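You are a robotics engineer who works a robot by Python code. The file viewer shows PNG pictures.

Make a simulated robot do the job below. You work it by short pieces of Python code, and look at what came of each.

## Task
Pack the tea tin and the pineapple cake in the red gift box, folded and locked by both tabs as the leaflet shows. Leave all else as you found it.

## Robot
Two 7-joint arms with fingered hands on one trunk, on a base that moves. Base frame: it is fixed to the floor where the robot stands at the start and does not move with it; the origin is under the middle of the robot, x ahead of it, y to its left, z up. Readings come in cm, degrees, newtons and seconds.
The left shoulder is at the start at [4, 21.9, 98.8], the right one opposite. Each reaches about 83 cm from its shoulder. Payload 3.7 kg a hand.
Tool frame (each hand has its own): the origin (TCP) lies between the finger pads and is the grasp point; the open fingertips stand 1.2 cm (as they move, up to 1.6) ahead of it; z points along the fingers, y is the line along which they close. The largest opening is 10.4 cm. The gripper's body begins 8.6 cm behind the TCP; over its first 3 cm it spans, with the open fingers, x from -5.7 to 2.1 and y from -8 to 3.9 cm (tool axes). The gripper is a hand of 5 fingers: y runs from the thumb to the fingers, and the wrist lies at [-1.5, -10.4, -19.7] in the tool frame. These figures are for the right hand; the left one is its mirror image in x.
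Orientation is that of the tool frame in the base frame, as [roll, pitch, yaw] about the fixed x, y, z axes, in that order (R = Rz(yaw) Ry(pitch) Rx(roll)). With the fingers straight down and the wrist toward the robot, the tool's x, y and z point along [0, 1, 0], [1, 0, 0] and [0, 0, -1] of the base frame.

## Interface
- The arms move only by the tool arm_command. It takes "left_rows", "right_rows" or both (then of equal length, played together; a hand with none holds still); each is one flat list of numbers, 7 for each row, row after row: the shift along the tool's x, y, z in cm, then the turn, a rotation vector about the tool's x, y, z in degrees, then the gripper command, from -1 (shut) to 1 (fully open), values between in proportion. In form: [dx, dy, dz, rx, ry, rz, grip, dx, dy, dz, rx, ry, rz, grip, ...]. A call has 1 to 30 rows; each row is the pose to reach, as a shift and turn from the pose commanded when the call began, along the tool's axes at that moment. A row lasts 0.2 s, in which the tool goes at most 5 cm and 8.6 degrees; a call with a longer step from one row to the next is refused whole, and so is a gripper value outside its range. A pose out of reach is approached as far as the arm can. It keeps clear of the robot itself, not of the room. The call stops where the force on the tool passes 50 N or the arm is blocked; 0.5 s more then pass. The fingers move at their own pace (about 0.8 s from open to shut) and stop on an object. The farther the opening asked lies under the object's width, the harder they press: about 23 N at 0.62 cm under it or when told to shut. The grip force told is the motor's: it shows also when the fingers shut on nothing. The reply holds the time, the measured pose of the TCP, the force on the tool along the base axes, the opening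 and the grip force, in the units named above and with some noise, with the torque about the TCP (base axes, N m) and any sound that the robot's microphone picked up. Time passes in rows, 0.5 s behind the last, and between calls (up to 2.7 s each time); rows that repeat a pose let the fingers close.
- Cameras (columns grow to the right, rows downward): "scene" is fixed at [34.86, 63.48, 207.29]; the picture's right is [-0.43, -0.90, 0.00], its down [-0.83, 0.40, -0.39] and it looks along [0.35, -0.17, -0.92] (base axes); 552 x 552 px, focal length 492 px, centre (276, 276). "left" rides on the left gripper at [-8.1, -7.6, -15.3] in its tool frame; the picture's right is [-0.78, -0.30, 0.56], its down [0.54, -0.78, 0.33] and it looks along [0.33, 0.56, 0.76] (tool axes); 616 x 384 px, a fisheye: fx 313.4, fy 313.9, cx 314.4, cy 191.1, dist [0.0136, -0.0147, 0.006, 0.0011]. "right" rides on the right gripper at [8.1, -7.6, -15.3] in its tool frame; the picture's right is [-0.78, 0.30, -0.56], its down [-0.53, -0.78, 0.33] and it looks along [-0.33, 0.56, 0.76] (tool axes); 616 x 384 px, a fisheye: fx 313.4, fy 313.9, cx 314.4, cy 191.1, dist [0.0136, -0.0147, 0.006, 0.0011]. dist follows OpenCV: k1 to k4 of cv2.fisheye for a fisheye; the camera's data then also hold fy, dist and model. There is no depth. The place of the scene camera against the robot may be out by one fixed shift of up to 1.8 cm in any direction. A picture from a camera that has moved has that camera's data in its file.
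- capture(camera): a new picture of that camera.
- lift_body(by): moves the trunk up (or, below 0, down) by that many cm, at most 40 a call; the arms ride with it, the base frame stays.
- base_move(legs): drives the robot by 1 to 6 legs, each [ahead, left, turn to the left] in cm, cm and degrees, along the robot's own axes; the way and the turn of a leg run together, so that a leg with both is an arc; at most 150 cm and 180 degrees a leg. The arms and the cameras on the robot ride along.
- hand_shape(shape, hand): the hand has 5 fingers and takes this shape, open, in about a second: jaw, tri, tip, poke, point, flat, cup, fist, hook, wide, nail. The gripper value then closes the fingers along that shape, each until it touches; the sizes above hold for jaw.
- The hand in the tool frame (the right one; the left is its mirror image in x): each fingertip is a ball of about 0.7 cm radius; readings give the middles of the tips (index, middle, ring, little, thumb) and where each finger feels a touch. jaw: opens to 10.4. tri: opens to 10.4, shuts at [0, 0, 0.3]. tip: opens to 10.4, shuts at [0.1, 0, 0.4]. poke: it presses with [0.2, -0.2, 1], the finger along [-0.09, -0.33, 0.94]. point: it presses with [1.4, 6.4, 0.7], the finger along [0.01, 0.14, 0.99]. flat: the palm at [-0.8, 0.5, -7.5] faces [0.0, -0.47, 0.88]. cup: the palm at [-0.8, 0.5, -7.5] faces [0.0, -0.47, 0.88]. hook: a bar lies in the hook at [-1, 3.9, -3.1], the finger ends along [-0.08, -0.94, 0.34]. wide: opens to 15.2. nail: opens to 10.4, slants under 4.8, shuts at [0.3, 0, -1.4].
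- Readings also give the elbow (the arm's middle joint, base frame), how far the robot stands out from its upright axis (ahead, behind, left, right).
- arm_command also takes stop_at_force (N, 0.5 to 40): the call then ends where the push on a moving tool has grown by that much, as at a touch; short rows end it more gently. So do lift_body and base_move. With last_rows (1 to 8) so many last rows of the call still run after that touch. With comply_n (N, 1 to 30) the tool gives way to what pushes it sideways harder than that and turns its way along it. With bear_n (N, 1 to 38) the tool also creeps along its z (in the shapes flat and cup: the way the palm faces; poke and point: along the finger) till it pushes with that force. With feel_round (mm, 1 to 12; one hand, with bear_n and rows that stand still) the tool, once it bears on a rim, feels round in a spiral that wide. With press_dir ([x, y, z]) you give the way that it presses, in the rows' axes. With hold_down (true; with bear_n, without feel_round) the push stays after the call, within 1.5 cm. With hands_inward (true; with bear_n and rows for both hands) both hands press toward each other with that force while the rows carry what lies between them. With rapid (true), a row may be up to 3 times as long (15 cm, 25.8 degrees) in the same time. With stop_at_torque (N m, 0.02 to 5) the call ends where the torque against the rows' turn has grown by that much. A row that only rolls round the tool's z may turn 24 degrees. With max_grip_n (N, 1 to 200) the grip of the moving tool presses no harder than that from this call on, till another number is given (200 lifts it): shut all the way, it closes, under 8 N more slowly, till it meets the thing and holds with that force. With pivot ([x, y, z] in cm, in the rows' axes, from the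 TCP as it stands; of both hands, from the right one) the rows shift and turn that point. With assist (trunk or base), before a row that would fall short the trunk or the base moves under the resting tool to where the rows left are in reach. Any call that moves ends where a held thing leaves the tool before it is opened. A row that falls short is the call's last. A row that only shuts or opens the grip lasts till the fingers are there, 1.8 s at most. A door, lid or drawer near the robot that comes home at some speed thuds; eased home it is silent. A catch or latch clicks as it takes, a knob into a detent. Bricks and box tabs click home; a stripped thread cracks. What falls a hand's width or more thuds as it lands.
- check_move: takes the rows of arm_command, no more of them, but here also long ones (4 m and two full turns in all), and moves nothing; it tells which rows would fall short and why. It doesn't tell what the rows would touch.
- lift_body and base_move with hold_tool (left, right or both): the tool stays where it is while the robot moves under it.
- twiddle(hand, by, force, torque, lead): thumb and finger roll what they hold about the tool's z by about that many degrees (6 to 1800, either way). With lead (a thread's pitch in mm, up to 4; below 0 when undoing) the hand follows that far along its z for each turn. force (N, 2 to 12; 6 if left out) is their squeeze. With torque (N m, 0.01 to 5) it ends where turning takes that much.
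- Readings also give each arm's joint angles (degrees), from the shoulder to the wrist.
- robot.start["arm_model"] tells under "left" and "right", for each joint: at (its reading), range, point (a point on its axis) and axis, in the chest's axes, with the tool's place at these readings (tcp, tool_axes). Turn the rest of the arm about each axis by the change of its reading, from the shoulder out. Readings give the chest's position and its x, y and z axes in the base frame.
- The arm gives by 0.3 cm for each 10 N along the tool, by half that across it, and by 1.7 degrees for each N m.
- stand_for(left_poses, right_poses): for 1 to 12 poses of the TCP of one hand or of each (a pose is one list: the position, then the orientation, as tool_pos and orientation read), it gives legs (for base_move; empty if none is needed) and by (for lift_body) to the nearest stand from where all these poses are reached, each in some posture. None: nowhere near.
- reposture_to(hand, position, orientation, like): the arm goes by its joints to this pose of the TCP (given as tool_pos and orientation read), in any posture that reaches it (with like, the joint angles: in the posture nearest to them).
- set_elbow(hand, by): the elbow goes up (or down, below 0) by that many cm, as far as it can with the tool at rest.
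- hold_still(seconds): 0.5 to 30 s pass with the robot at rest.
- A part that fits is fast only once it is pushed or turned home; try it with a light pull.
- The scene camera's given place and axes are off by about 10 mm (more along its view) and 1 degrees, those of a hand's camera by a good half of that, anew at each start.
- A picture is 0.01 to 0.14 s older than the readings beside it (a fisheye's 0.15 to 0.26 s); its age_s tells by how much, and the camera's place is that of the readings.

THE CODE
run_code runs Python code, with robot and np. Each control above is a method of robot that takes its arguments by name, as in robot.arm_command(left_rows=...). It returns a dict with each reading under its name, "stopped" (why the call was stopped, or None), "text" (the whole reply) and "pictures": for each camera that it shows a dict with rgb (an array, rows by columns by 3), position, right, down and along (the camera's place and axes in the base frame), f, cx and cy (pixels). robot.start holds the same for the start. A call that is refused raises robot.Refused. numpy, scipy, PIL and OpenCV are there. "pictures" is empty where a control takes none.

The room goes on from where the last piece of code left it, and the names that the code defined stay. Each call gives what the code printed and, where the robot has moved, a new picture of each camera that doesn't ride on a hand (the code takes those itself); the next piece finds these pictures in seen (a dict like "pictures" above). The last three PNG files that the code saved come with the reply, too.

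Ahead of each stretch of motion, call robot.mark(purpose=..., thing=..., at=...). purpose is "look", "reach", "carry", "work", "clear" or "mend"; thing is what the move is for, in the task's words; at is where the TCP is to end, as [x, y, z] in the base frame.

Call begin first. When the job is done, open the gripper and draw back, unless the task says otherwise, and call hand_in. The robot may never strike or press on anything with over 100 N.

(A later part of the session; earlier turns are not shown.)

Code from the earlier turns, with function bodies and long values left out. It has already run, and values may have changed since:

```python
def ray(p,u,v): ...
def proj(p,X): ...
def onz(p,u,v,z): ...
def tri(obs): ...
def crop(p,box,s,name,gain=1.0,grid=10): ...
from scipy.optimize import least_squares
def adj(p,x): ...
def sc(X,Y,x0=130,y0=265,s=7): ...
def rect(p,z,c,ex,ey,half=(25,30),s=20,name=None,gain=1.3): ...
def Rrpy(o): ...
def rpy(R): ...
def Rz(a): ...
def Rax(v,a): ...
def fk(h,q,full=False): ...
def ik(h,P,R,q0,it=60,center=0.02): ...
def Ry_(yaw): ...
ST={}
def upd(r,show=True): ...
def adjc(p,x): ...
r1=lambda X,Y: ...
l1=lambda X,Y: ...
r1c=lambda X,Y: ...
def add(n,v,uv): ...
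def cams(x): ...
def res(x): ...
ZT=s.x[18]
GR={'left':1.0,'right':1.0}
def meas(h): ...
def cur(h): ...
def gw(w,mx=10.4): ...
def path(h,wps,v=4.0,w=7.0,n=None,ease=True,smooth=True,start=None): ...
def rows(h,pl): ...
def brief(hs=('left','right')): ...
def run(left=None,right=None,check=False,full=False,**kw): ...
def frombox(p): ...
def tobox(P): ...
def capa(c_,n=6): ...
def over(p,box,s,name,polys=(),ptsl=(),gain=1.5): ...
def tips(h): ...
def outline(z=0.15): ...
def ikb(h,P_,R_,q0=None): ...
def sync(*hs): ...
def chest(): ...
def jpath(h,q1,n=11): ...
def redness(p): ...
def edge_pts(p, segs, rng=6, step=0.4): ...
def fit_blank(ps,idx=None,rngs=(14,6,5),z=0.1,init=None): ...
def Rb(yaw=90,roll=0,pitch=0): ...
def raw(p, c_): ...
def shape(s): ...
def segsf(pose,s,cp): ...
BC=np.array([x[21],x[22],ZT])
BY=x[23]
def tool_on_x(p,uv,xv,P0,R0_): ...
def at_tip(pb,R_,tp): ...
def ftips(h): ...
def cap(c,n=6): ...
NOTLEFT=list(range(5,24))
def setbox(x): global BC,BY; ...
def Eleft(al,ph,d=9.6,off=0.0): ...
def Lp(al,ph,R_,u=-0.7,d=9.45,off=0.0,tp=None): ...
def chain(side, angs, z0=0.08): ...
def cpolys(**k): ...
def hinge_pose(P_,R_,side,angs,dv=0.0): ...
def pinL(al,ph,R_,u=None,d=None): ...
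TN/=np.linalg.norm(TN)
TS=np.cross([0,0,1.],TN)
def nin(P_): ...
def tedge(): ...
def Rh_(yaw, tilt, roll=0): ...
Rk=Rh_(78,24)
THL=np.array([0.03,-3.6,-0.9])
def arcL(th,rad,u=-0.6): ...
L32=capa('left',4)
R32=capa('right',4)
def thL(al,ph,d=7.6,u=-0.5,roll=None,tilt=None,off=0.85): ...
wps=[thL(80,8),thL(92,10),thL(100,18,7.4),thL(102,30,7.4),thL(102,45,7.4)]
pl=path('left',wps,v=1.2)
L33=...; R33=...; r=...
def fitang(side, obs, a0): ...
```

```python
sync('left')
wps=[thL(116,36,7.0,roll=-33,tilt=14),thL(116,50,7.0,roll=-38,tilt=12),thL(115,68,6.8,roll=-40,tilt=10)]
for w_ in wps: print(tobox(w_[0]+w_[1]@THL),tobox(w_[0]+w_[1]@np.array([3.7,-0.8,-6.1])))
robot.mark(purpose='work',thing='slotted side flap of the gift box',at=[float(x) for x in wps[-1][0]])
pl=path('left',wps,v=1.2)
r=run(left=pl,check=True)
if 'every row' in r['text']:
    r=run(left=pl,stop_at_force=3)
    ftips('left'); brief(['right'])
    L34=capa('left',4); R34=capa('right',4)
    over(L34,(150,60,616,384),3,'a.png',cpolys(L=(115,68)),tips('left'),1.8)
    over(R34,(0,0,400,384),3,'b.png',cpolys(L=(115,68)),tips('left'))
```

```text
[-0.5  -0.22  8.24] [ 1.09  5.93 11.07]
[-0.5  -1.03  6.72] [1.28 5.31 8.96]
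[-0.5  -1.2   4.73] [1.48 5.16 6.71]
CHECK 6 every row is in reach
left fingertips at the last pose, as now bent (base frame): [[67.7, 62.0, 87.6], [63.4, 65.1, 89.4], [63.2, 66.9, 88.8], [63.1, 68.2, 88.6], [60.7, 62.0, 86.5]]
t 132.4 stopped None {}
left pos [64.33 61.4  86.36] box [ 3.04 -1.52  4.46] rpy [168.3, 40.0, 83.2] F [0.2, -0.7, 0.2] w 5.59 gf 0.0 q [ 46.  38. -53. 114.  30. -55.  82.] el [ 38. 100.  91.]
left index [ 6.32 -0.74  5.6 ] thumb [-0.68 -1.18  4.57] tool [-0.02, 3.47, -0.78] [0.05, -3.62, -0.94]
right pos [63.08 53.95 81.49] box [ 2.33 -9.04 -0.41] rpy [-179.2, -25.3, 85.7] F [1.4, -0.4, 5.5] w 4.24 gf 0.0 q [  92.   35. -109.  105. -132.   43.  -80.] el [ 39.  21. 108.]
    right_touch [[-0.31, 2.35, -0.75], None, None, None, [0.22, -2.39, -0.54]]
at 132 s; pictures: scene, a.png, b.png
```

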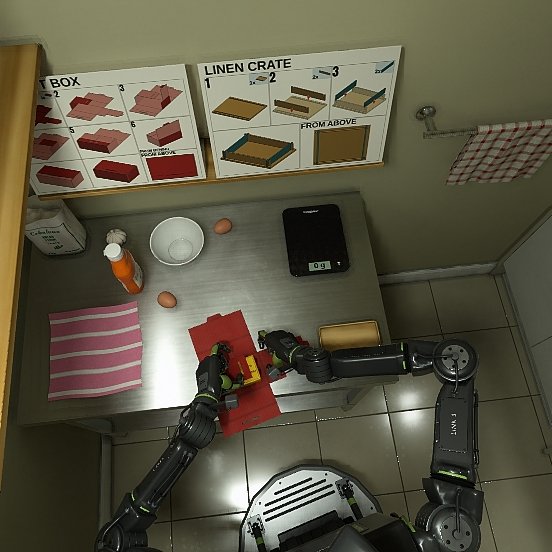

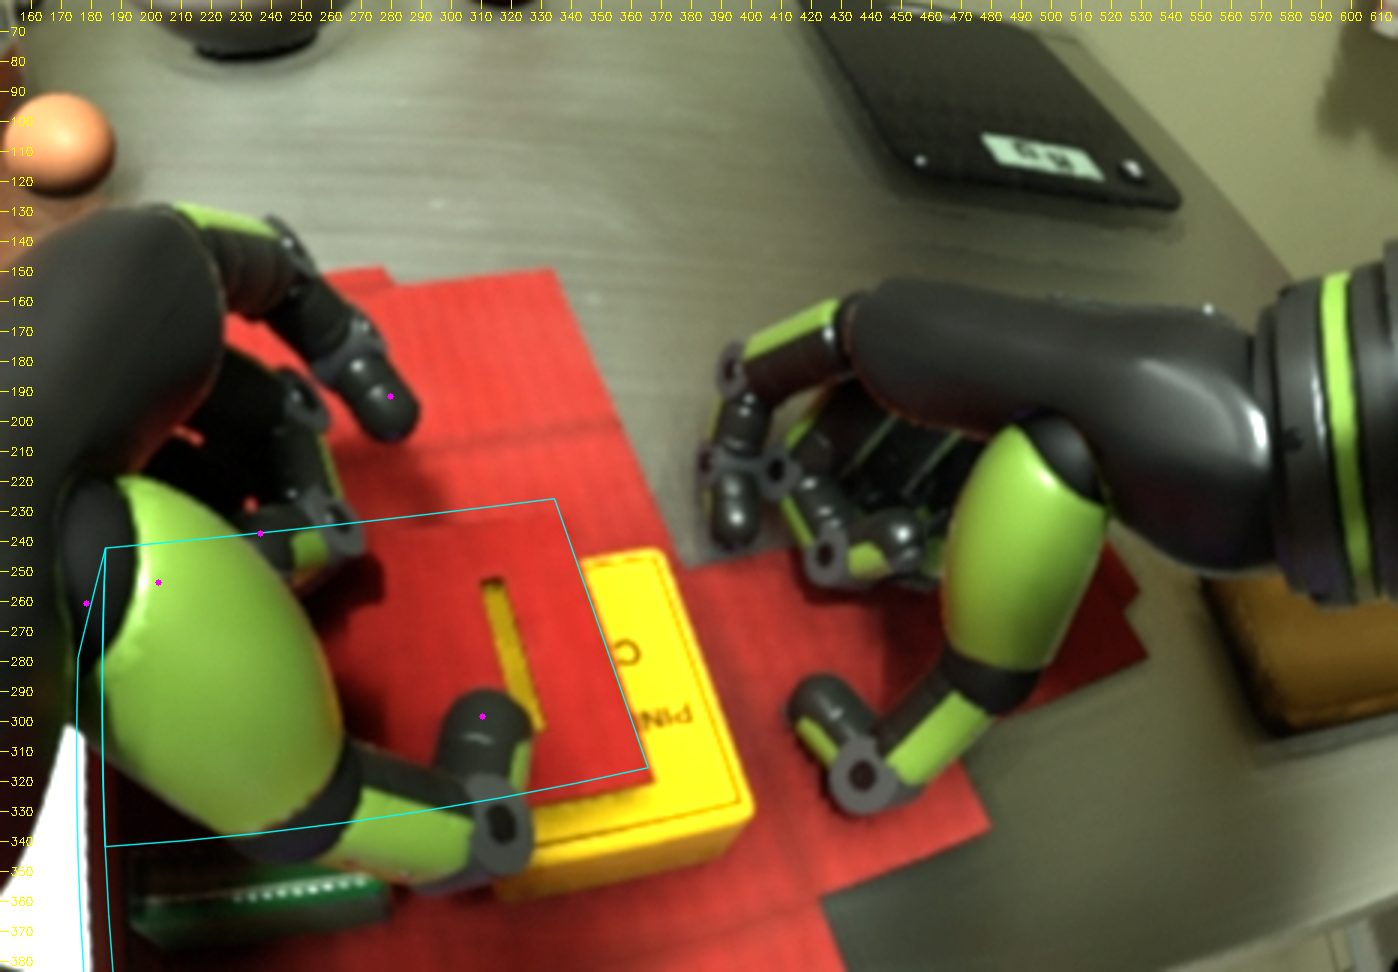

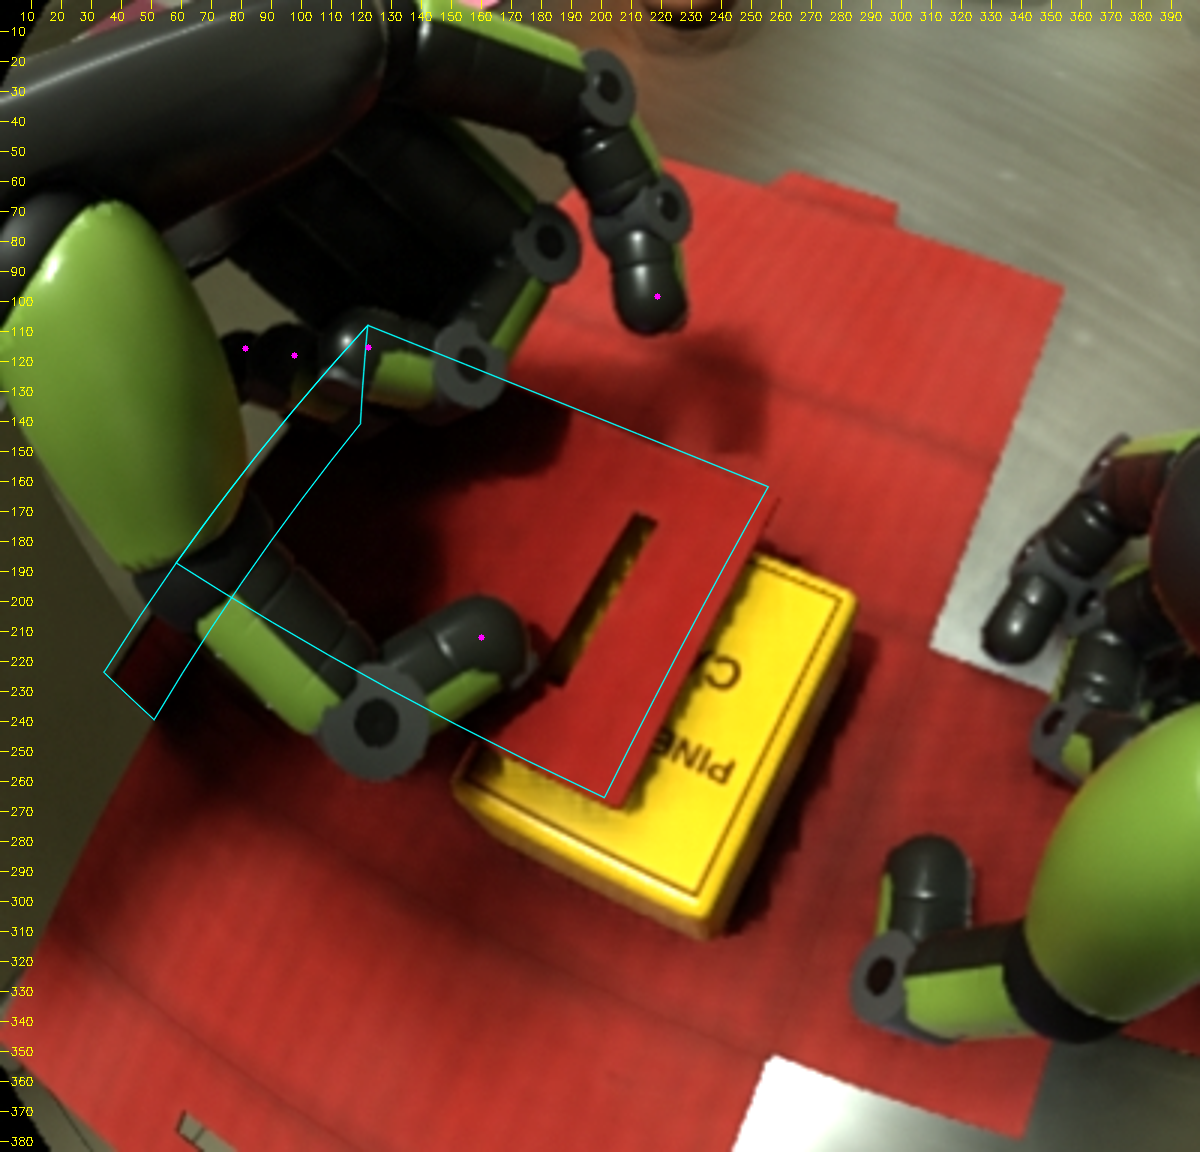

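```python
r=upd(robot.hold_still(seconds=2),False); print(r['left_mean force'] if 'left_mean force' in r else r['text'])
sync('left'); P0,R0_=meas('left')
Rhold=Rh_(25,3,-5); Phold=frombox([11.5,4.0,1.6])
wps=[(P0+Rz(BY)@np.array([0,0.6,4]),R0_),(frombox([3.5,3,13.5]),Rh_(76,10,-32)),(frombox([8,7,12.5]),Rh_(50,6,-18),gw(4)),(frombox([11.5,6,6]),Rh_(30,3,-8),gw(3)),(Phold,Rhold,gw(3))]
pl=path('left',wps,v=2.5)
r=run(left=pl,check=True)
if 'every row' in r['text']:
    robot.mark(purpose='clear',thing='slotted side flap of the gift box',at=[float(x) for x in Phold])
    r=run(left=pl)
    ftips('left')
    L35=capa('left',4); R35=capa('right',4)
    over(L35,(150,60,616,384),3,'a.png',cpolys(L=(100,52)),tips('left'),1.8)
    over(R35,(0,0,400,384),3,'b.png',cpolys(L=(100,52)),tips('left'))
```

```text
[0.07, -0.11, 0.15]
CHECK 15 every row is in reach
left fingertips at the last pose, as now bent (base frame): [[74.4, 63.1, 84.8], [73.8, 67.5, 88.1], [75.2, 68.5, 88.8], [76.2, 69.1, 89.4], [71.9, 69.7, 83.9]]
t 137.8 stopped None {}
left pos [73.47 66.   83.52] box [11.83  3.73  1.62] rpy [172.0, 2.3, 20.3] F [-0.5, -0.4, 0.9] w 3.0 gf 0.1 q [ 68.  27. -59.  62.  92. -64. -40.] el [45. 94. 98.]
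left index [12.48  1.87  3.39] thumb [10.74  5.88  2.79] tool [-0.24, 2.19, -1.47] [-0.15, -2.22, -1.49]
at 138 s; pictures: scene, a.png, b.png
```

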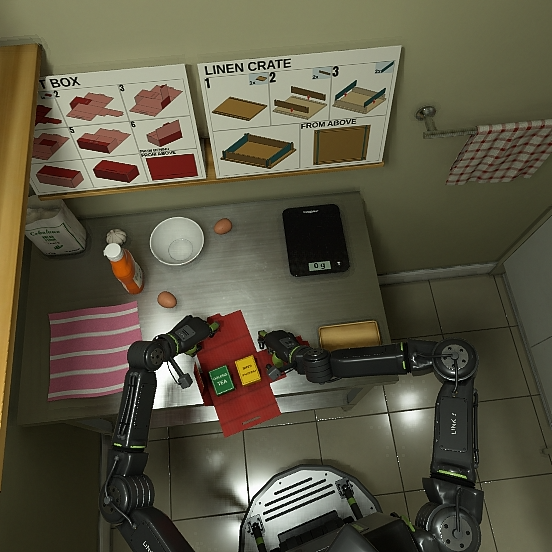

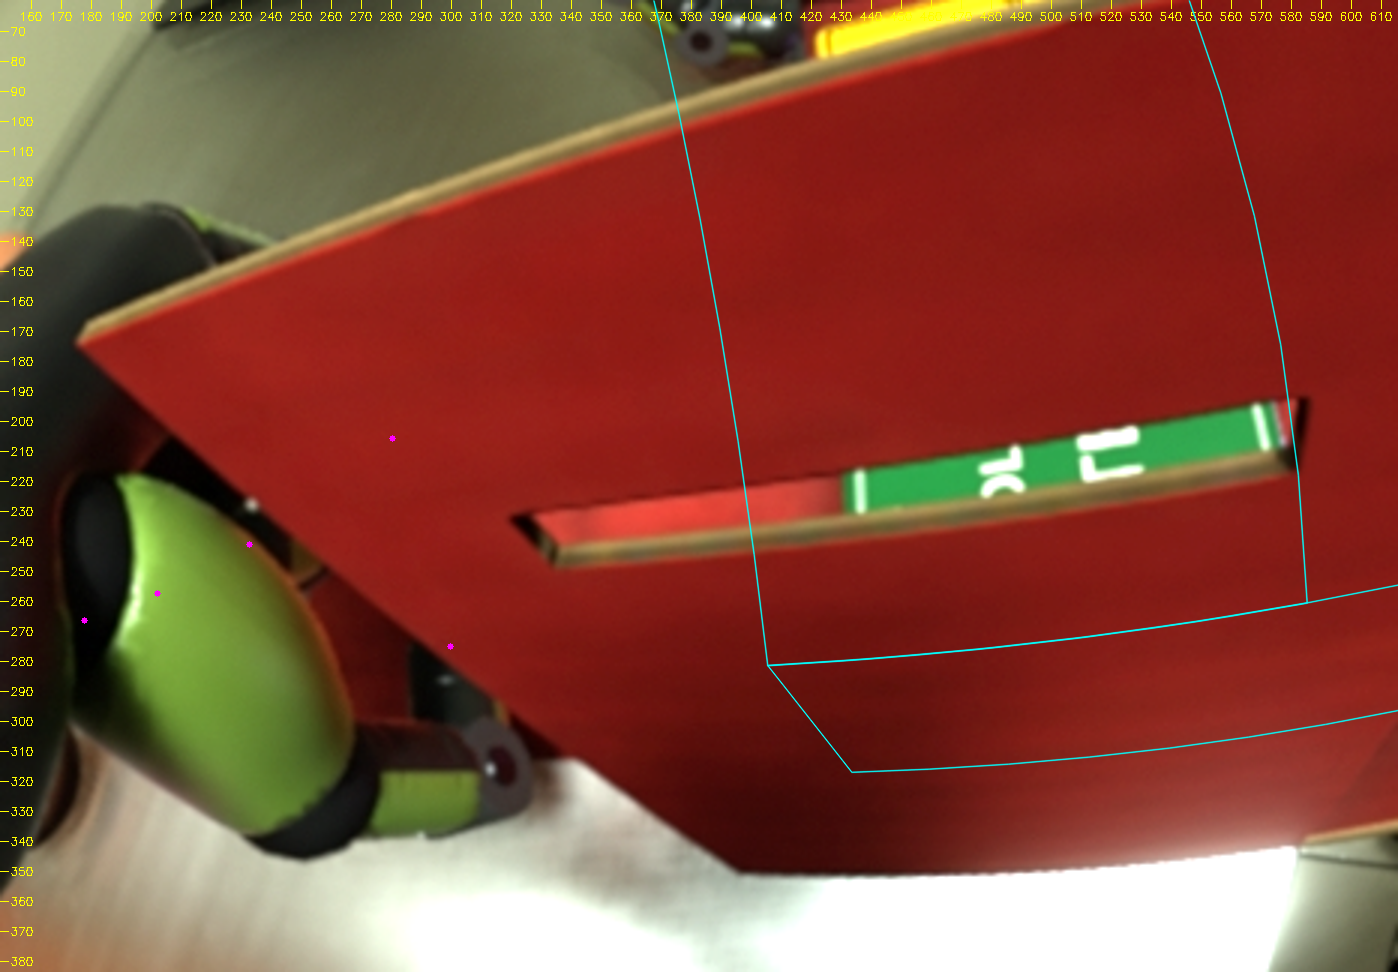

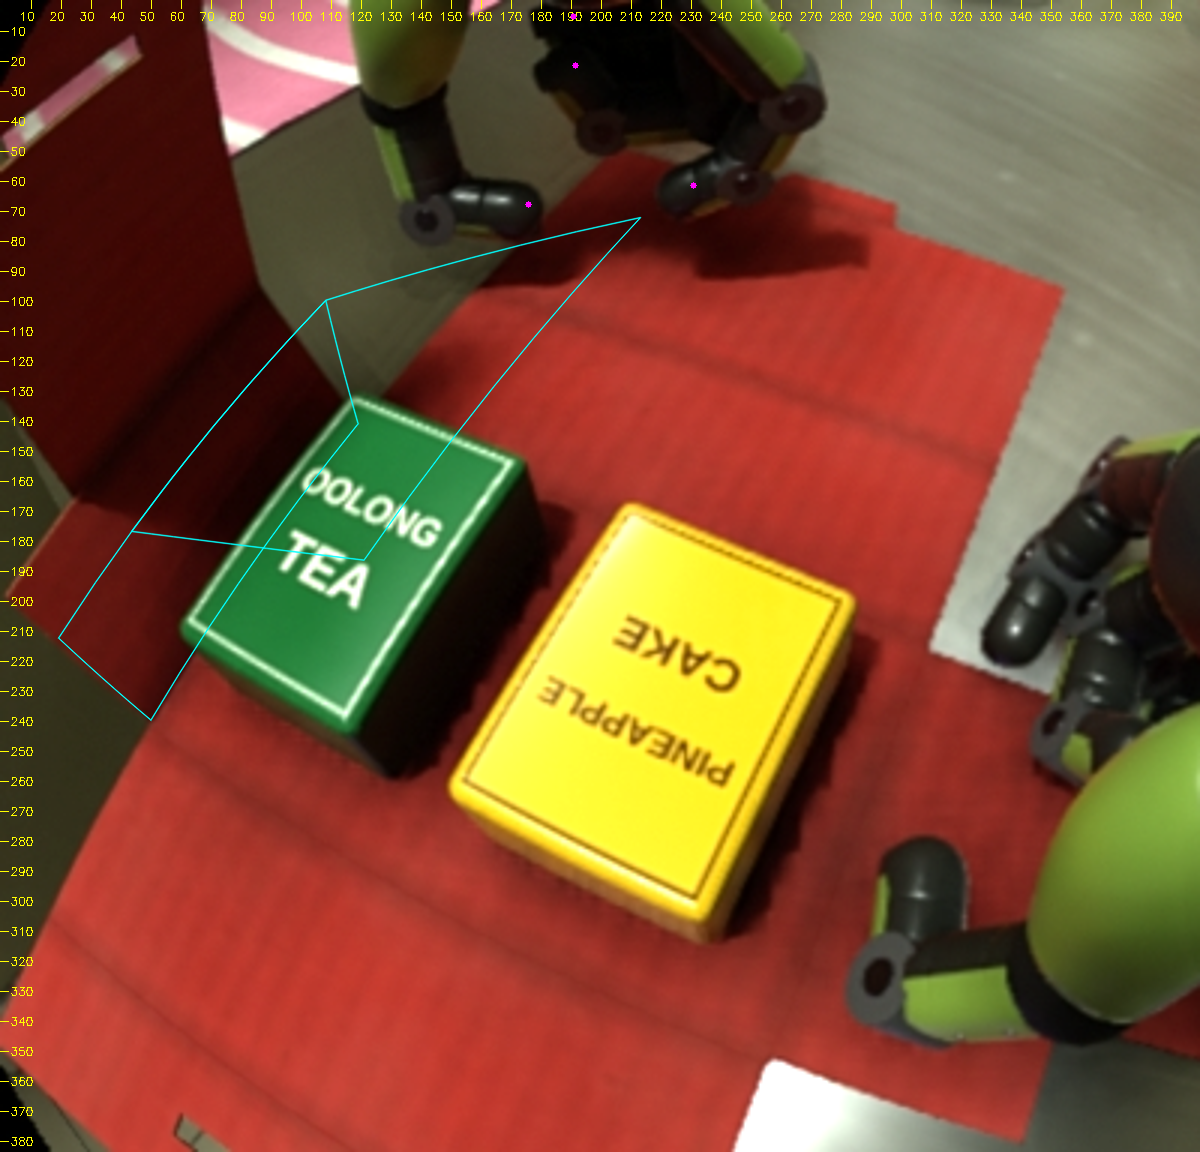

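```python
S35=capa('scene',6)
aL=fitang('L',[(L35,1,2,sc(78,340,150,60,3)),(L35,0,2,sc(738,874,150,60,3)),(R35,0,2,sc(258,285,0,0,3)),(R35,0,1,sc(5,598,0,0,3))],(66,25))
print('left cam',tobox(L35['position']),'flap end',chain('L',aL)[1][1:3])
over(S35,(160,300,300,440),8,'a.png',cpolys(L=aL),[],1.6)
over(L35,(0,0,616,384),2,'b.png',cpolys(L=aL),[],1.6)
```

```text
L angles [67.27 33.49] res [-0.9 -0.6  7.5  1.1 -0.2 -0.2 -0.2 -1.4]
left cam [ 0.74  9.36 15.31] flap end [array([-1.97,  7.53, 13.72]), array([ 4.45,  7.53, 13.72])]
at 138 s; pictures: a.png, b.png
```

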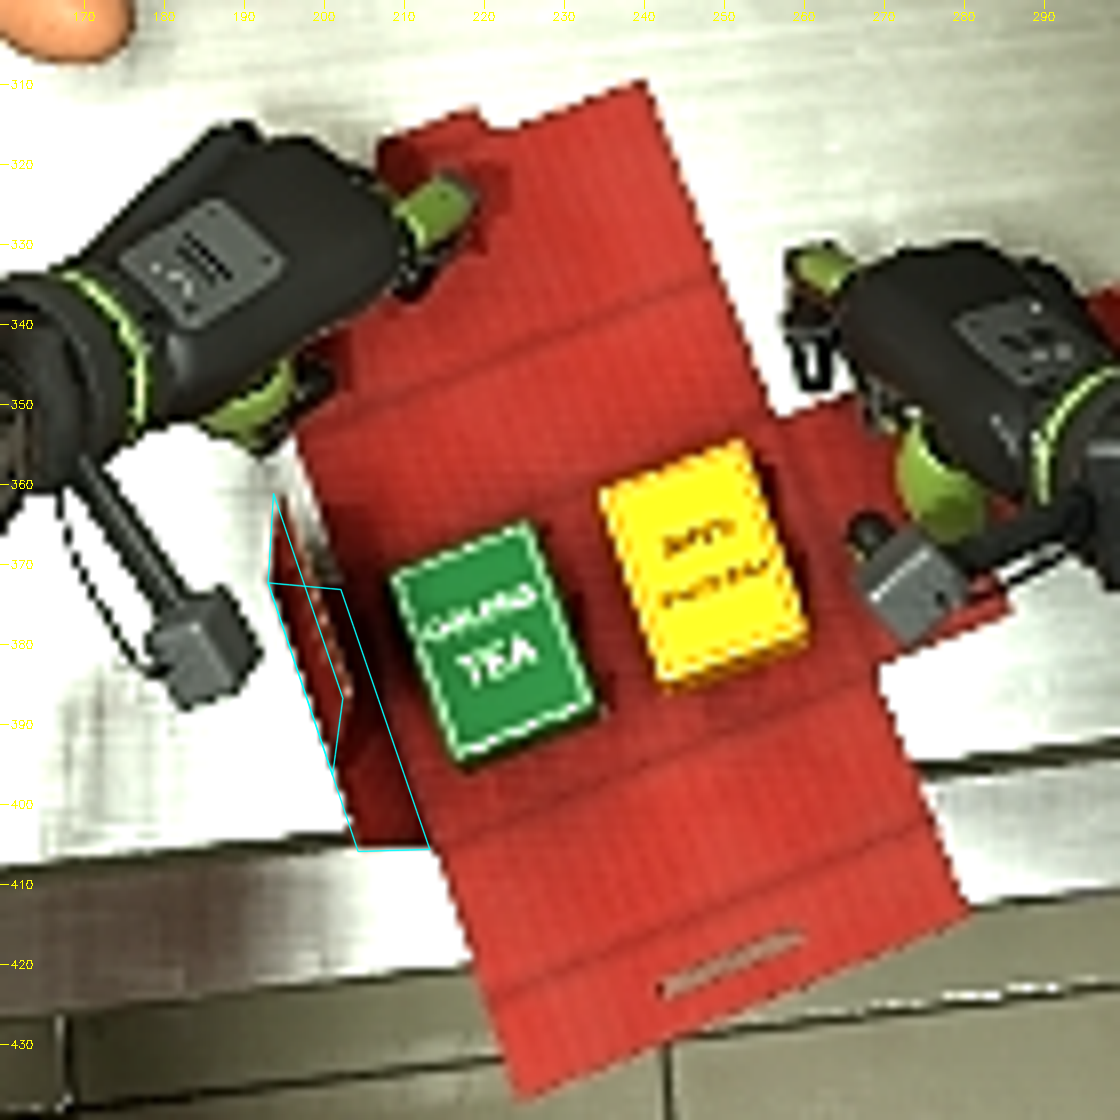

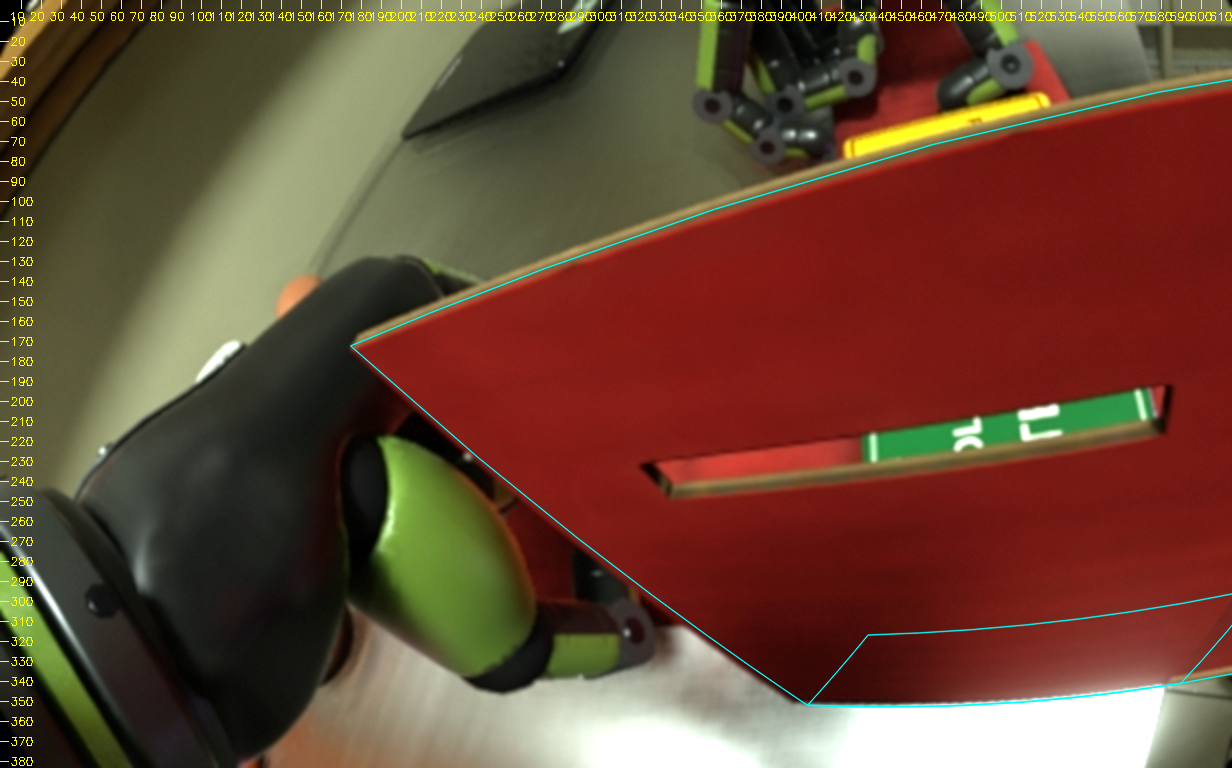

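```python
sync(); IXN=np.array([-0.24,2.19,-1.47])
Rpv=Rz(BY)@Rz(25-90)@Rax([0,1,0],5)@Ry_(90)
Ppv=at_tip([12,-3.5,1.5],Rpv,IXN)
P0,R0_=meas('left')
plA=path('left',[(P0+[0,0,2.0],R0_),(Ppv+[0,0,4.0],Rpv),(Ppv,Rpv)],v=2.0)
for w_ in plA: print(tobox(w_[0]+w_[1]@np.array([-8.1,-7.6,-15.3])),end=' ')
print()
BY1=np.degrees(np.arctan2(TN[1],TN[0]))-22; C1=BC+TS*5.0+TN*(5.4-nin(BC)); print(BY1,C1)
def boxat(t): return BC+(C1-BC)*t+TN*0.4*np.sin(np.pi*t),BY+(BY1-BY)*t
Pr,Rr=meas('right'); pr_b=tobox(Pr); Rr_b=Rz(BY).T@Rr
def rot_plan(n=14):
    Pl,Rl=Ppv+[0,0,-0.6],Rpv; il=tobox(Pl+Rl@IXN); L_=[];R_=[]
    st=np.ones(n); st[0]=.5; st[-1]=.5
    for t in np.cumsum(st)/st.sum():
        C_,y_=boxat(t); L_.append((C_+Rz(y_)@il-Rl@IXN,Rl,GR['left'])); R_.append((C_+Rz(y_)@pr_b,Rz(y_)@Rr_b,GR['right']))
    return L_,R_
L_,R_=rot_plan()
print(ikb('left',*L_[0][:2]),ikb('left',*L_[-1][:2]),ikb('right',*R_[-1][:2]))
r=run(left=plA+L_,right=[(Pr,Rr,GR['right'])]*len(plA)+R_,check=True)
```

```text
[ 0.98  9.41 17.3 ] [ 1.07  8.46 18.53] [ 1.11  4.85 19.4 ] [ 1.19  1.45 20.01] [ 1.26  0.92 19.55] [ 1.26  0.92 17.36] [ 1.26  0.92 16.13] 
-41.692200940865135 [63.24 67.79 81.9 ]
(array([ 73.,  16., -67.,  57.,  82., -68., -30.]), np.float64(0.0), 39, array([ 48.,  87., 100.])) (array([ 72.,  19., -69.,  68.,  80., -67., -21.]), np.float64(0.0), 42, array([47., 89., 99.])) (array([  97.,   11., -116.,  110., -134.,   81.,  -24.]), np.float64(0.0), 30, array([ 44.,  32., 111.]))
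CHECK 21 every row is in reach
left fingertips at the last pose, as now bent (base frame): [[69.7, 57.4, 82.7], [69.9, 59.9, 86.3], [71.3, 60.7, 87.0], [72.4, 61.2, 87.7], [68.1, 61.5, 83.2]]
right fingertips at the last pose, as now bent (base frame): [[60.8, 57.3, 82.4], [57.0, 57.6, 85.0], [55.6, 56.5, 85.0], [54.7, 55.6, 85.1], [56.8, 61.3, 82.7]]
at 138 s; pictures: scene
```

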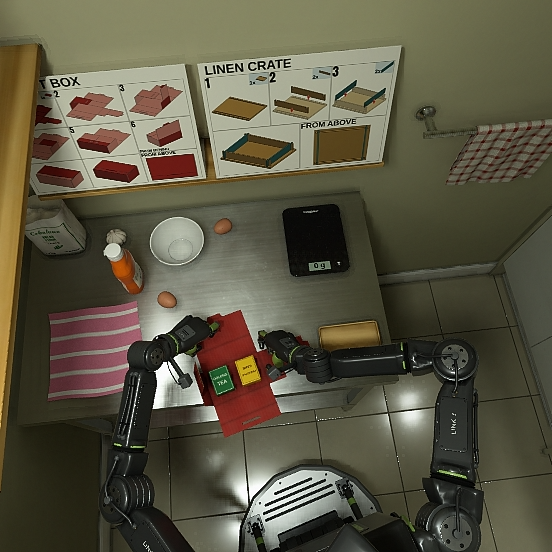

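```python
robot.mark(purpose='work',thing='red gift box blank',at=[float(x) for x in R_[-1][0]])
r=run(left=plA); sync('left')
r=run(left=[(Ppv+[0,0,-0.45],Rpv,GR['left'])]); sync()
Pl,Rl=meas('left'); Pr,Rr=meas('right'); Ppv=Pl+[0,0,0.6]; Rpv=Rl; pr_b=tobox(Pr+[0,0,0.08]); Rr_b=Rz(BY).T@Rr
L_,R_=rot_plan()
r=run(left=[(Pl,Rl,GR['left'])]*4+L_,right=[(Pr+[0,0,0.08],Rr,GR['right'])]*4+R_,bear_n=3)
S36=capa('scene',4); R36=capa('right',4); L36=capa('left',4)
xa=fit_blank([S36],NOTLEFT,init=[C1[0],C1[1],BY1]); xc=fit_blank([R36],NOTLEFT,init=xa); xb=fit_blank([L36],NOTLEFT,init=xa); setbox(xa)
print('n0',nin(BC),'tab corner',nin(frombox([0,-21.13,0]))); ftips('left'); ftips('right')
over(S36,(150,290,330,450),6,'a.png',[outline(),tedge()],[],1.4)
over(R36,(0,0,616,384),2,'b.png',[outline(),tedge()],tips('right'),1.5)
```

```text
t 139.7 stopped None {}
left pos [72.29 61.38 81.85] box [10.98 -0.96 -0.05] rpy [-174.7, 0.0, 21.3] F [-0.3, -0.6, -0.2] w 3.08 gf 0.1 q [ 74.  17. -67.  58.  82. -68. -29.] el [ 48.  88. 100.]
t 140.5 stopped None {}
left pos [72.58 60.82 81.63] box [11.31 -1.5  -0.27] rpy [-175.2, -0.2, 20.7] F [0.1, -0.2, -0.4] w 3.08 gf 0.1 q [ 74.  16. -67.  57.  82. -68. -30.] el [ 48.  88. 100.]
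t 144.6 stopped None {}
left pos [69.03 59.37 81.62] box [ 7.87 -3.2  -0.28] rpy [-175.2, -0.1, 20.8] F [0.1, 0.5, 1.9] w 3.22 gf 0.0 q [ 71.  19. -68.  69.  78. -68. -21.] el [47. 89. 99.]
    left_touch [[-0.56, 2.09, -0.77], None, None, None, None]
right pos [59.16 59.29 81.43] box [-1.97 -3.99 -0.47] rpy [-178.8, -25.4, 48.2] F [0.4, -1.5, 2.0] w 4.05 gf 0.0 q [  85.   16. -102.  111. -142.   90.  -35.] el [ 43.  30. 105.]
    right_touch [[-0.28, 2.25, -0.74], None, None, None, [-0.14, -2.83, -0.65]]
fit [ 61.94  67.17 -36.47] n [126] med 0.16
fit [ 62.1   67.21 -36.47] n [99] med 0.56
fit [ 62.1   67.16 -36.72] n [55] med 0.23
n0 4.385821080607267 tab corner -1.7135558046826997
left index [12.39 -3.6   0.92] thumb [ 8.42 -1.08  1.47] tool [-0.19, 2.45, -1.41] [-0.21, -2.28, -1.56]
  touch [array([11.84, -3.69,  0.31]), None, None, None, None]
right index [ 5.12 -8.72  0.79] thumb [-0.44 -8.08  1.09] tool [0.11, 2.7, -1.4] [0.34, -2.9, -1.5]
  touch [array([ 4.65, -8.75,  0.04]), None, None, None, array([-0.39, -8.16,  0.11])]
at 145 s; pictures: scene, a.png, b.png
```

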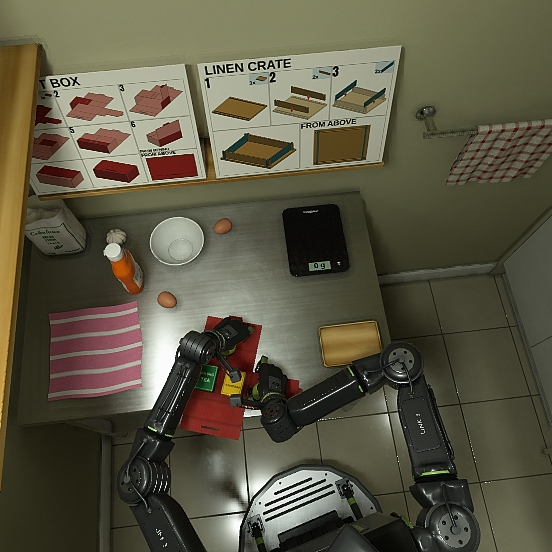

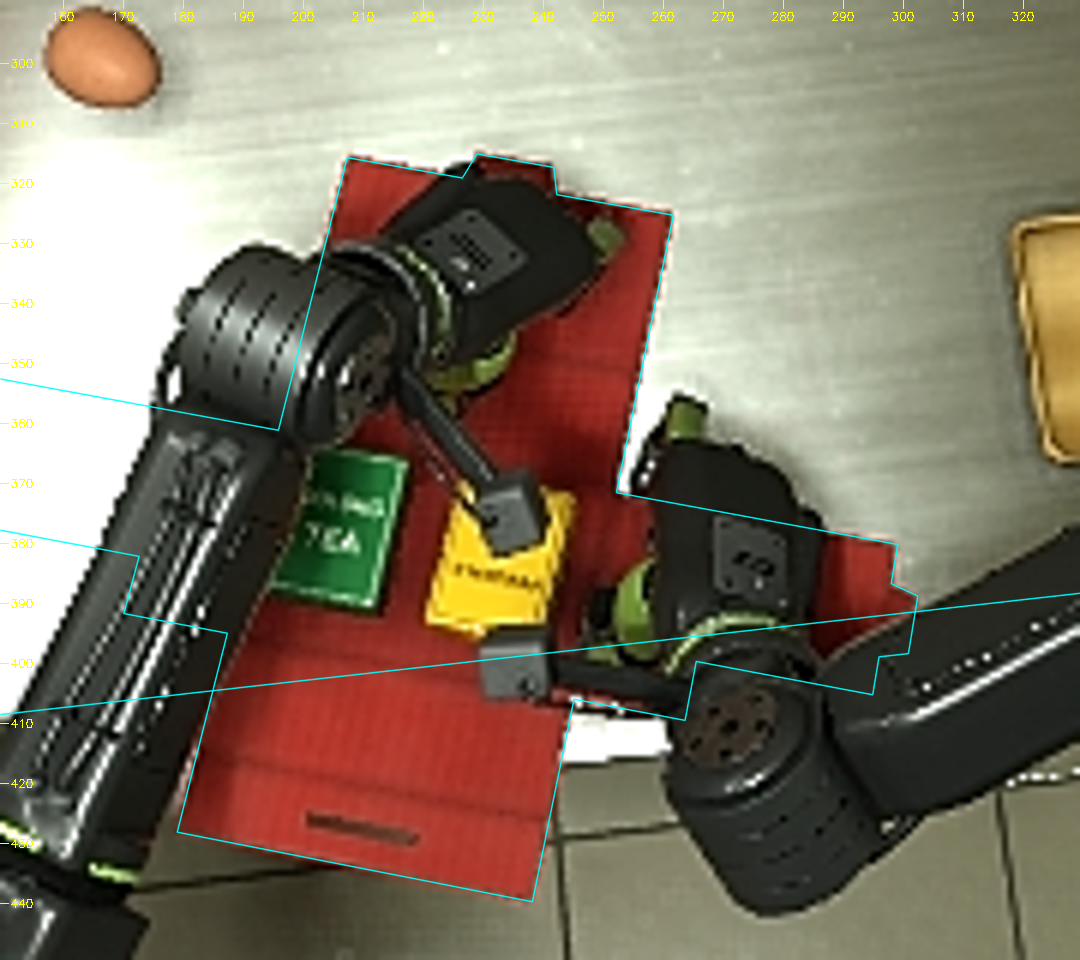

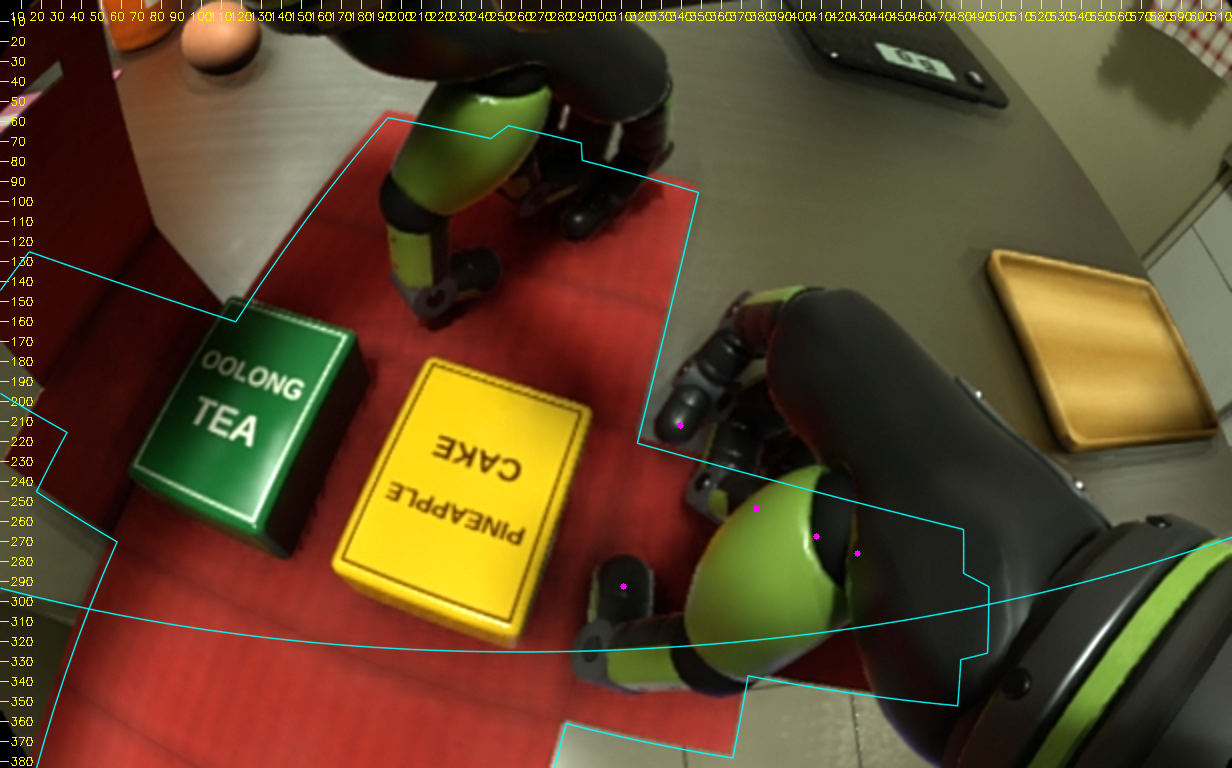

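```python
setbox((xa+xb+xc)/3); sync(); Pl,Rl=meas('left')
r=run(left=[(Pl,Rl,GR['left'])]*4,bear_n=6,hold_down=True)
sync('right'); P0,R0_=meas('right')
THR=np.array([0.22,-2.76,-1.52]); IXR=np.array([0.1,2.72,-1.4])
def two(T,zi,yaw,roll=0.0,TH_=None,IX_=None):
    TH_=THR if TH_ is None else TH_; IX_=IXR if IX_ is None else IX_
    d=IX_-TH_; tl=np.degrees(np.arcsin(np.clip((zi-T[2])/np.hypot(d[1],d[2]),-1,1))+np.arctan2(d[2],d[1]))
    R_=Rz(BY)@Rz(yaw-90)@Rax([0,1,0],-tl)@Rax([1,0,0],roll)@Ry_(90)
    return (at_tip(T,R_,TH_),R_)
a0=two([-1.3,-23.4,2.5],3.8,146); a1=two([-1.3,-23.4,-1.3],1.45,150); a2=two([0.1,-21.05,-1.3],1.4,150)
for w_ in (a0,a1,a2): print(tobox(w_[0]+w_[1]@IXR),nin(w_[0]+w_[1]@THR),ikb('right',*w_))
pl=path('right',[(P0+Rz(BY)@np.array([0,-1.5,3]),R0_),a0,a1],v=2.5,w=7.5); pl+=path('right',[a2],v=1.0,start=a1)
r=run(right=pl,check=True)
if 'every row' in r['text']:
    robot.mark(purpose='reach',thing='tab of the side flap',at=[float(x) for x in a2[0]])
    n1=len(pl)-4
    r=run(right=pl[:n1]); sync('right')
    r=run(right=path('right',[a1,a2],v=1.0,smooth=False),stop_at_force=3); ftips('right')
    R37=capa('right',4)
    over(R37,(170,130,430,384),4,'a.png',[outline(),tedge()],tips('right'),1.8)
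    fit_blank([R37],NOTLEFT)
```

```text
t 145.6 stopped None {}
left pos [69.05 59.2  81.6 ] box [10.38 -2.24 -0.3 ] rpy [-175.5, -0.2, 20.8] F [0.3, -1.2, 5.3] w 3.1 gf 0.0 q [ 71.  19. -68.  68.  78. -67. -21.] el [47. 89. 99.]
    left_mean force [1.19, -1.32, 4.7]
    left_touch [[-0.49, 2.19, -0.65], None, None, None, None]
[  1.78 -19.05   3.8 ] -3.5476677131266254 (array([  69.,   50.,  -88.,  140., -159.,   71., -107.]), np.float64(0.0), 4, array([ 31.,  15., 100.]))
[  1.17 -19.35   1.45] -3.5476677131266254 (array([   5.,   40.,  -37.,  140., -164.,   53., -144.]), np.float64(7.61), 0, array([15., 20., 83.]))
[  2.59 -16.98   1.4 ] -1.5262029987154246 (array([   8.,   33.,  -35.,  135., -164.,   54., -151.]), np.float64(5.58), 0, array([17., 23., 81.]))
CHECK 18 right hand would fall short: row 12, 13, 14, 15, 16, 17, 18 (row 12: joint 5 at its end (1 is at the shoulder); short by 0.5 cm and 5.0 degrees; another posture of the arm reaches the last pose; with assist the robot looks for a place from which the rows are in reach)
right fingertips at the last pose, as now bent (base frame): [[54.0, 52.1, 83.2], [50.4, 49.4, 84.5], [50.4, 47.7, 85.0], [50.5, 46.5, 85.5], [49.5, 50.3, 80.5]]
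at 146 s; pictures: scene
```

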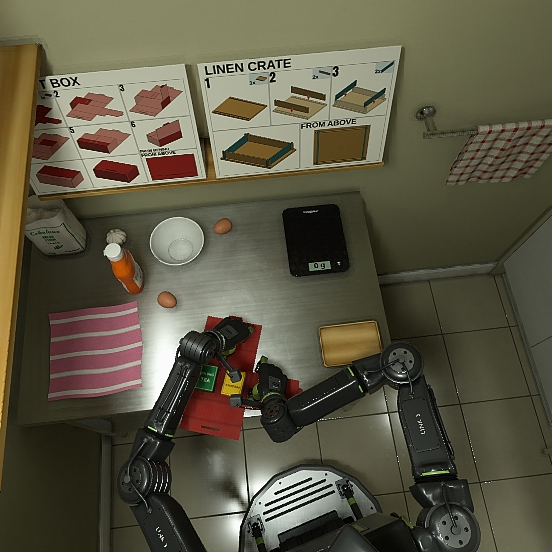

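```python
THW=np.array([-0.03,-3.6,-0.9])
def RhR(yaw,tilt,roll): return Rh_(yaw,tilt,roll)
tests={'a0':a0,'a1':a1,'a2':a2,'tab90':two([0.8,-20.85,1.25],1.15,152),
 'hook':(at_tip([-1,-18.5,-1.3],RhR(105,24,0),THW),RhR(105,24,0)),
 'up':(at_tip([-0.5,-9,10.5],RhR(98,20,18),THW),RhR(98,20,18)),
 'over':(at_tip([-0.5,0,5.5],RhR(92,10,38),THW),RhR(92,10,38))}
q=[50,55,-55,120,30,-60,80]
for k,w_ in tests.items():
    o=ikb('right',*w_,q); print(k,o)
print(ST['right_joint angles'])
for seed in ([50,55,-55,120,30,-60,80],[90,30,-100,115,30,-85,120]):
  for Pm_,Rm_ in ((np.array([54,44,99.]),Ry_(95)),):
    oa=ikb('right',Pm_,Rm_); ob=ikb('right',a0[0]+[0,0,6],a0[1],seed); print(oa,ob)
    ch,A=chest()
    for t in np.linspace(0,1,11):
        p,r_,pts_,ax=fk('right',oa[0]+(ob[0]-oa[0])*t,True); print(round(t,1),(A@p+ch).round(1),'cam',(A@(p+r_@[8.1,-7.6,-15.3])+ch).round(),'wr',(A@pts_[5]+ch).round())
```

```text
a0 (array([ 52.,  48., -70., 140.,  21., -75.,  61.]), np.float64(0.0), 4, array([29., 15., 95.]))
a1 (array([ 27.,  53., -64., 138., -10., -53.,  63.]), np.float64(0.0), 6, array([21., 14., 90.]))
a2 (array([ 32.,  49., -65., 134.,  -5., -53.,  61.]), np.float64(0.0), 10, array([24., 16., 90.]))
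tab90 (array([ 66.,  42., -77., 125.,  45., -73.,  51.]), np.float64(0.0), 19, array([34., 18., 98.]))
hook (array([  8.,  -2., -44., 125., -46., -92.,  42.]), np.float64(0.0), 19, array([19., 41., 77.]))
up (array([  49.,    1.,  -58.,  116.,  -17., -115.,   78.]), np.float64(1.56), 0, array([38., 38., 88.]))
over (array([ 42.,  -3., -56., 101., -15., -94., 100.]), np.float64(0.0), 20, array([36., 41., 85.]))
[84.6, 16.3, -101.9, 110.5, -141.6, 90.1, -35.1]
(array([ 112.,   49.,  -93.,  124., -104.,   78., -113.]), np.float64(0.0), 20, array([ 32.,  15., 116.])) (array([ 70.,  49., -74., 143.,  35., -79.,  66.]), np.float64(0.0), 1, array([ 32.,  15., 101.]))
0.0 [53.8 44.2 98.8] cam [ 45.  52. 114.] wr [ 44.  42. 119.]
0.1 [48.9 53.3 98.4] cam [ 45.  53. 117.] wr [ 43.  42. 117.]
0.2 [ 44.5  60.2 102. ] cam [ 47.  52. 119.] wr [ 43.  42. 115.]
0.3 [ 42.6  64.2 107.7] cam [ 50.  50. 118.] wr [ 42.  43. 114.]
0.4 [ 43.9  65.2 113. ] cam [ 51.  48. 113.] wr [ 41.  43. 113.]
0.5 [ 47.6  64.  115.8] cam [ 50.  47. 108.] wr [ 41.  43. 111.]
0.6 [ 52.1  61.4 114.9] cam [ 47.  48. 103.] wr [ 40.  43. 110.]
0.7 [ 55.5  58.5 110.5] cam [ 42.  49. 100.] wr [ 39.  43. 109.]
0.8 [ 56.4  55.6 103.8] cam [ 38.  52. 100.] wr [ 38.  44. 108.]
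0.9 [54.5 52.8 96.4] cam [ 36.  53. 102.] wr [ 37.  44. 107.]
1.0 [49.9 50.  89.8] cam [ 36.  54. 102.] wr [ 36.  44. 106.]
(array([ 112.,   49.,  -93.,  124., -104.,   78., -113.]), np.float64(0.0), 20, array([ 32.,  15., 116.])) (array([ 81.,  50., -86., 143.,  35., -74.,  73.]), np.float64(0.0), 1, array([ 33.,  14., 105.]))
0.0 [53.8 44.2 98.8] cam [ 45.  52. 114.] wr [ 44.  42. 119.]
0.1 [49.  52.8 98.3] cam [ 46.  53. 117.] wr [ 43.  42. 117.]
0.2 [ 44.8  59.5 101.3] cam [ 48.  52. 118.] wr [ 43.  42. 115.]
0.3 [ 42.9  63.6 106.4] cam [ 50.  50. 117.] wr [ 42.  43. 114.]
0.4 [ 44.   65.  111.1] cam [ 51.  48. 113.] wr [ 41.  43. 113.]
0.5 [ 47.3  64.3 113.6] cam [ 50.  47. 107.] wr [ 41.  43. 111.]
0.6 [ 51.4  62.2 112.8] cam [ 46.  47. 102.] wr [ 40.  43. 110.]
0.7 [ 54.5  59.5 108.8] cam [ 41.  49. 100.] wr [ 39.  43. 109.]
0.8 [ 55.4  56.6 102.7] cam [ 37.  51. 100.] wr [ 38.  44. 108.]
0.9 [53.8 53.6 95.9] cam [ 36.  53. 102.] wr [ 37.  44. 107.]
1.0 [49.8 50.4 89.7] cam [ 36.  54. 102.] wr [ 36.  44. 106.]
at 146 s; pictures: none, as the robot has not moved
```

```python
def Eright(al,ph,d=7.59,off=0.0):
    a=np.radians(al); b=np.radians(al+ph)
    return np.array([-(7.56+4.77*np.cos(a)+d*np.cos(b)+off*np.sin(b)),0.1+4.77*np.sin(a)+d*np.sin(b)-off*np.cos(b)])
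def thR(al,ph,d=6.0,u=-0.5,roll=None,tilt=None,off=0.85,yaw=None):
    e=Eright(al,ph,d,off); ab=al+ph
    R_=Rh_(max(107-ab*0.06,96) if yaw is None else yaw,max(24-ab*0.08,10) if tilt is None else tilt,min(ab*0.2,35) if roll is None else roll)
    return (at_tip([u,e[0],e[1]],R_,THW),R_)
def pinchL(al,ph,d,roll):
    e=Eleft(al,ph,d); R_=Rh_(90,0,roll); return (frombox([1.24,e[0],e[1]]),R_)
seqR=[a0,a1,a2,two([0.8,-20.85,1.25],1.15,152),thR(-6,0),thR(30,5),thR(70,10),thR(110,25),thR(110,70)]
seqL=[meas('left'),pinchL(67,33,4.5,-60),pinchL(70,70,4.5,-45),pinchL(70,110,4.5,-30)]
def evalseq(h,seq,st,seed):
    ch=np.array([st[0],st[1],st[3]]); A=Rz(st[2]); q=np.array(seed,float); mm=99; ee=0; els=[]; qs=[]
    for P_,R_ in seq:
        q,e,m,el=ik(h,A.T@(P_-ch),A.T@R_,q,it=30); mm=min(mm,m); ee=max(ee,e); els.append(A@el+ch); qs.append(q)
    return round(float(mm)),round(float(ee),1),np.array(els),np.array(qs)
def walld(P_): return (np.array([79.7,117.6])-P_[...,:2])@np.array([0.335,0.942])
for st in [(11,62,-5,108),(11,62,-5,92),(11,62,-22,108),(11,62,-22,94),(12,72,-22,108),(12,72,-22,94),(14,72,-32,108),(14,72,-32,94),(12,72,-12,100),(10,76,-20,100)]:
    a=evalseq('right',seqR,st,[85,40,-100,120,-140,70,-90]); b=evalseq('right',seqR,st,[52,48,-70,130,21,-75,61]); l=evalseq('left',seqL,st,ST['left_joint angles'])
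    print(st,'same',a[:2],'flip',b[:2],'left',l[:2],'wall',walld(l[2]).min().round(),'elz',l[2][:,2].max().round())
```

```text
(11, 62, -5, 108) same (0, 6.9) flip (4, 0.0) left (35, 0.0) wall 29.0 elz 99.0
(11, 62, -5, 92) same (0, 5.3) flip (0, 5.2) left (29, 0.0) wall 28.0 elz 93.0
(11, 62, -22, 108) same (0, 2.3) flip (9, 0.0) left (39, 0.0) wall 26.0 elz 99.0
(11, 62, -22, 94) same (8, 0.0) flip (8, 0.0) left (37, 0.0) wall 25.0 elz 92.0
(12, 72, -22, 108) same (2, 0.0) flip (14, 0.0) left (41, 0.0) wall 19.0 elz 99.0
(12, 72, -22, 94) same (9, 0.0) flip (9, 0.0) left (39, 0.0) wall 19.0 elz 93.0
(14, 72, -32, 108) same (1, 0.0) flip (18, 0.0) left (25, 0.0) wall 15.0 elz 102.0
(14, 72, -32, 94) same (13, 0.0) flip (13, 0.0) left (27, 0.0) wall 15.0 elz 93.0
(12, 72, -12, 100) same (4, 0.0) flip (4, 0.0) left (38, 0.0) wall 21.0 elz 96.0
(10, 76, -20, 100) same (8, 0.0) flip (17, 0.0) left (42, 0.0) wall 19.0 elz 96.0
at 146 s; pictures: none, as the robot has not moved
```

```python
for st in [(12,72,-28,92),(10,72,-28,92),(10,72,-28,97),(8,70,-28,92),(8,74,-25,90),(14,70,-30,90),(11,70,-26,87)]:
    a=evalseq('right',seqR,st,[85,40,-100,120,-140,70,-90]); l=evalseq('left',seqL,st,ST['left_joint angles'])
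    print(st,'same',a[:2],'left',l[:2],'wall',walld(l[2]).min().round(),'elz',l[2][:,2].min().round(),a[2][:,2].min().round())
st=(11,72,-28,92); a=evalseq('right',seqR,st,[85,40,-100,120,-140,70,-90]); print(a[3].round()); print(a[2].round())
l=evalseq('left',seqL,st,ST['left_joint angles']); print(l[3].round(),l[2].round())
print(evalseq('right',[meas('right')],st,ST['right_joint angles']))
```

```text
(12, 72, -28, 92) same (14, 0.0) left (37, 0.0) wall 17.0 elz 87.0 90.0
(10, 72, -28, 92) same (15, 0.0) left (37, 0.0) wall 19.0 elz 86.0 91.0
(10, 72, -28, 97) same (17, 0.0) left (41, 0.0) wall 19.0 elz 89.0 91.0
(8, 70, -28, 92) same (15, 0.0) left (36, 0.0) wall 22.0 elz 86.0 91.0
(8, 74, -25, 90) same (10, 0.0) left (36, 0.0) wall 21.0 elz 84.0 92.0
(14, 70, -30, 90) same (10, 0.0) left (31, 0.0) wall 17.0 elz 88.0 90.0
(11, 70, -26, 87) same (14, 0.0) left (33, 0.0) wall 20.0 elz 84.0 90.0
[[ 106.   42.  -93.  120. -108.   48. -136.]
 [  87.   50.  -86.  128. -136.   36. -130.]
 [  87.   44.  -86.  123. -136.   37. -130.]
 [ 104.   29.  -90.  102.  -91.   59. -156.]
 [ 113.   17. -107.  121. -138.   81.  -74.]
 [ 120.   19. -101.  117. -126.   77.  -75.]
 [ 123.   12.  -97.  105. -119.   74.  -73.]
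 [ 119.    0.  -97.   92. -120.   68.  -63.]
 [ 114.   -1. -100.   92. -127.   64.  -52.]]
[[ 16.  22.  99.]
 [ 13.  20.  91.]
 [ 16.  21.  91.]
 [ 22.  25.  99.]
 [ 26.  31. 104.]
 [ 24.  31. 107.]
 [ 25.  34. 109.]
 [ 29.  39. 107.]
 [ 31.  39. 104.]]
[[ 88.  38. -67.  82.  84. -78.   1.]
 [ 58.  68. -32.  89. 122. -67.  26.]
 [ 64.  66. -36.  97. 106. -70.  34.]
 [ 71.  65. -45. 103.  94. -73.  37.]] [[ 56.  93.  92.]
 [ 49. 109.  87.]
 [ 50. 108.  87.]
 [ 51. 107.  89.]]
(32, 0.0, array([[ 29.4 ,  34.02, 101.74]]), array([[ 108.31,    8.56,  -96.93,   99.98, -115.39,   73.14,  -59.34]]))
at 146 s; pictures: none, as the robot has not moved
```

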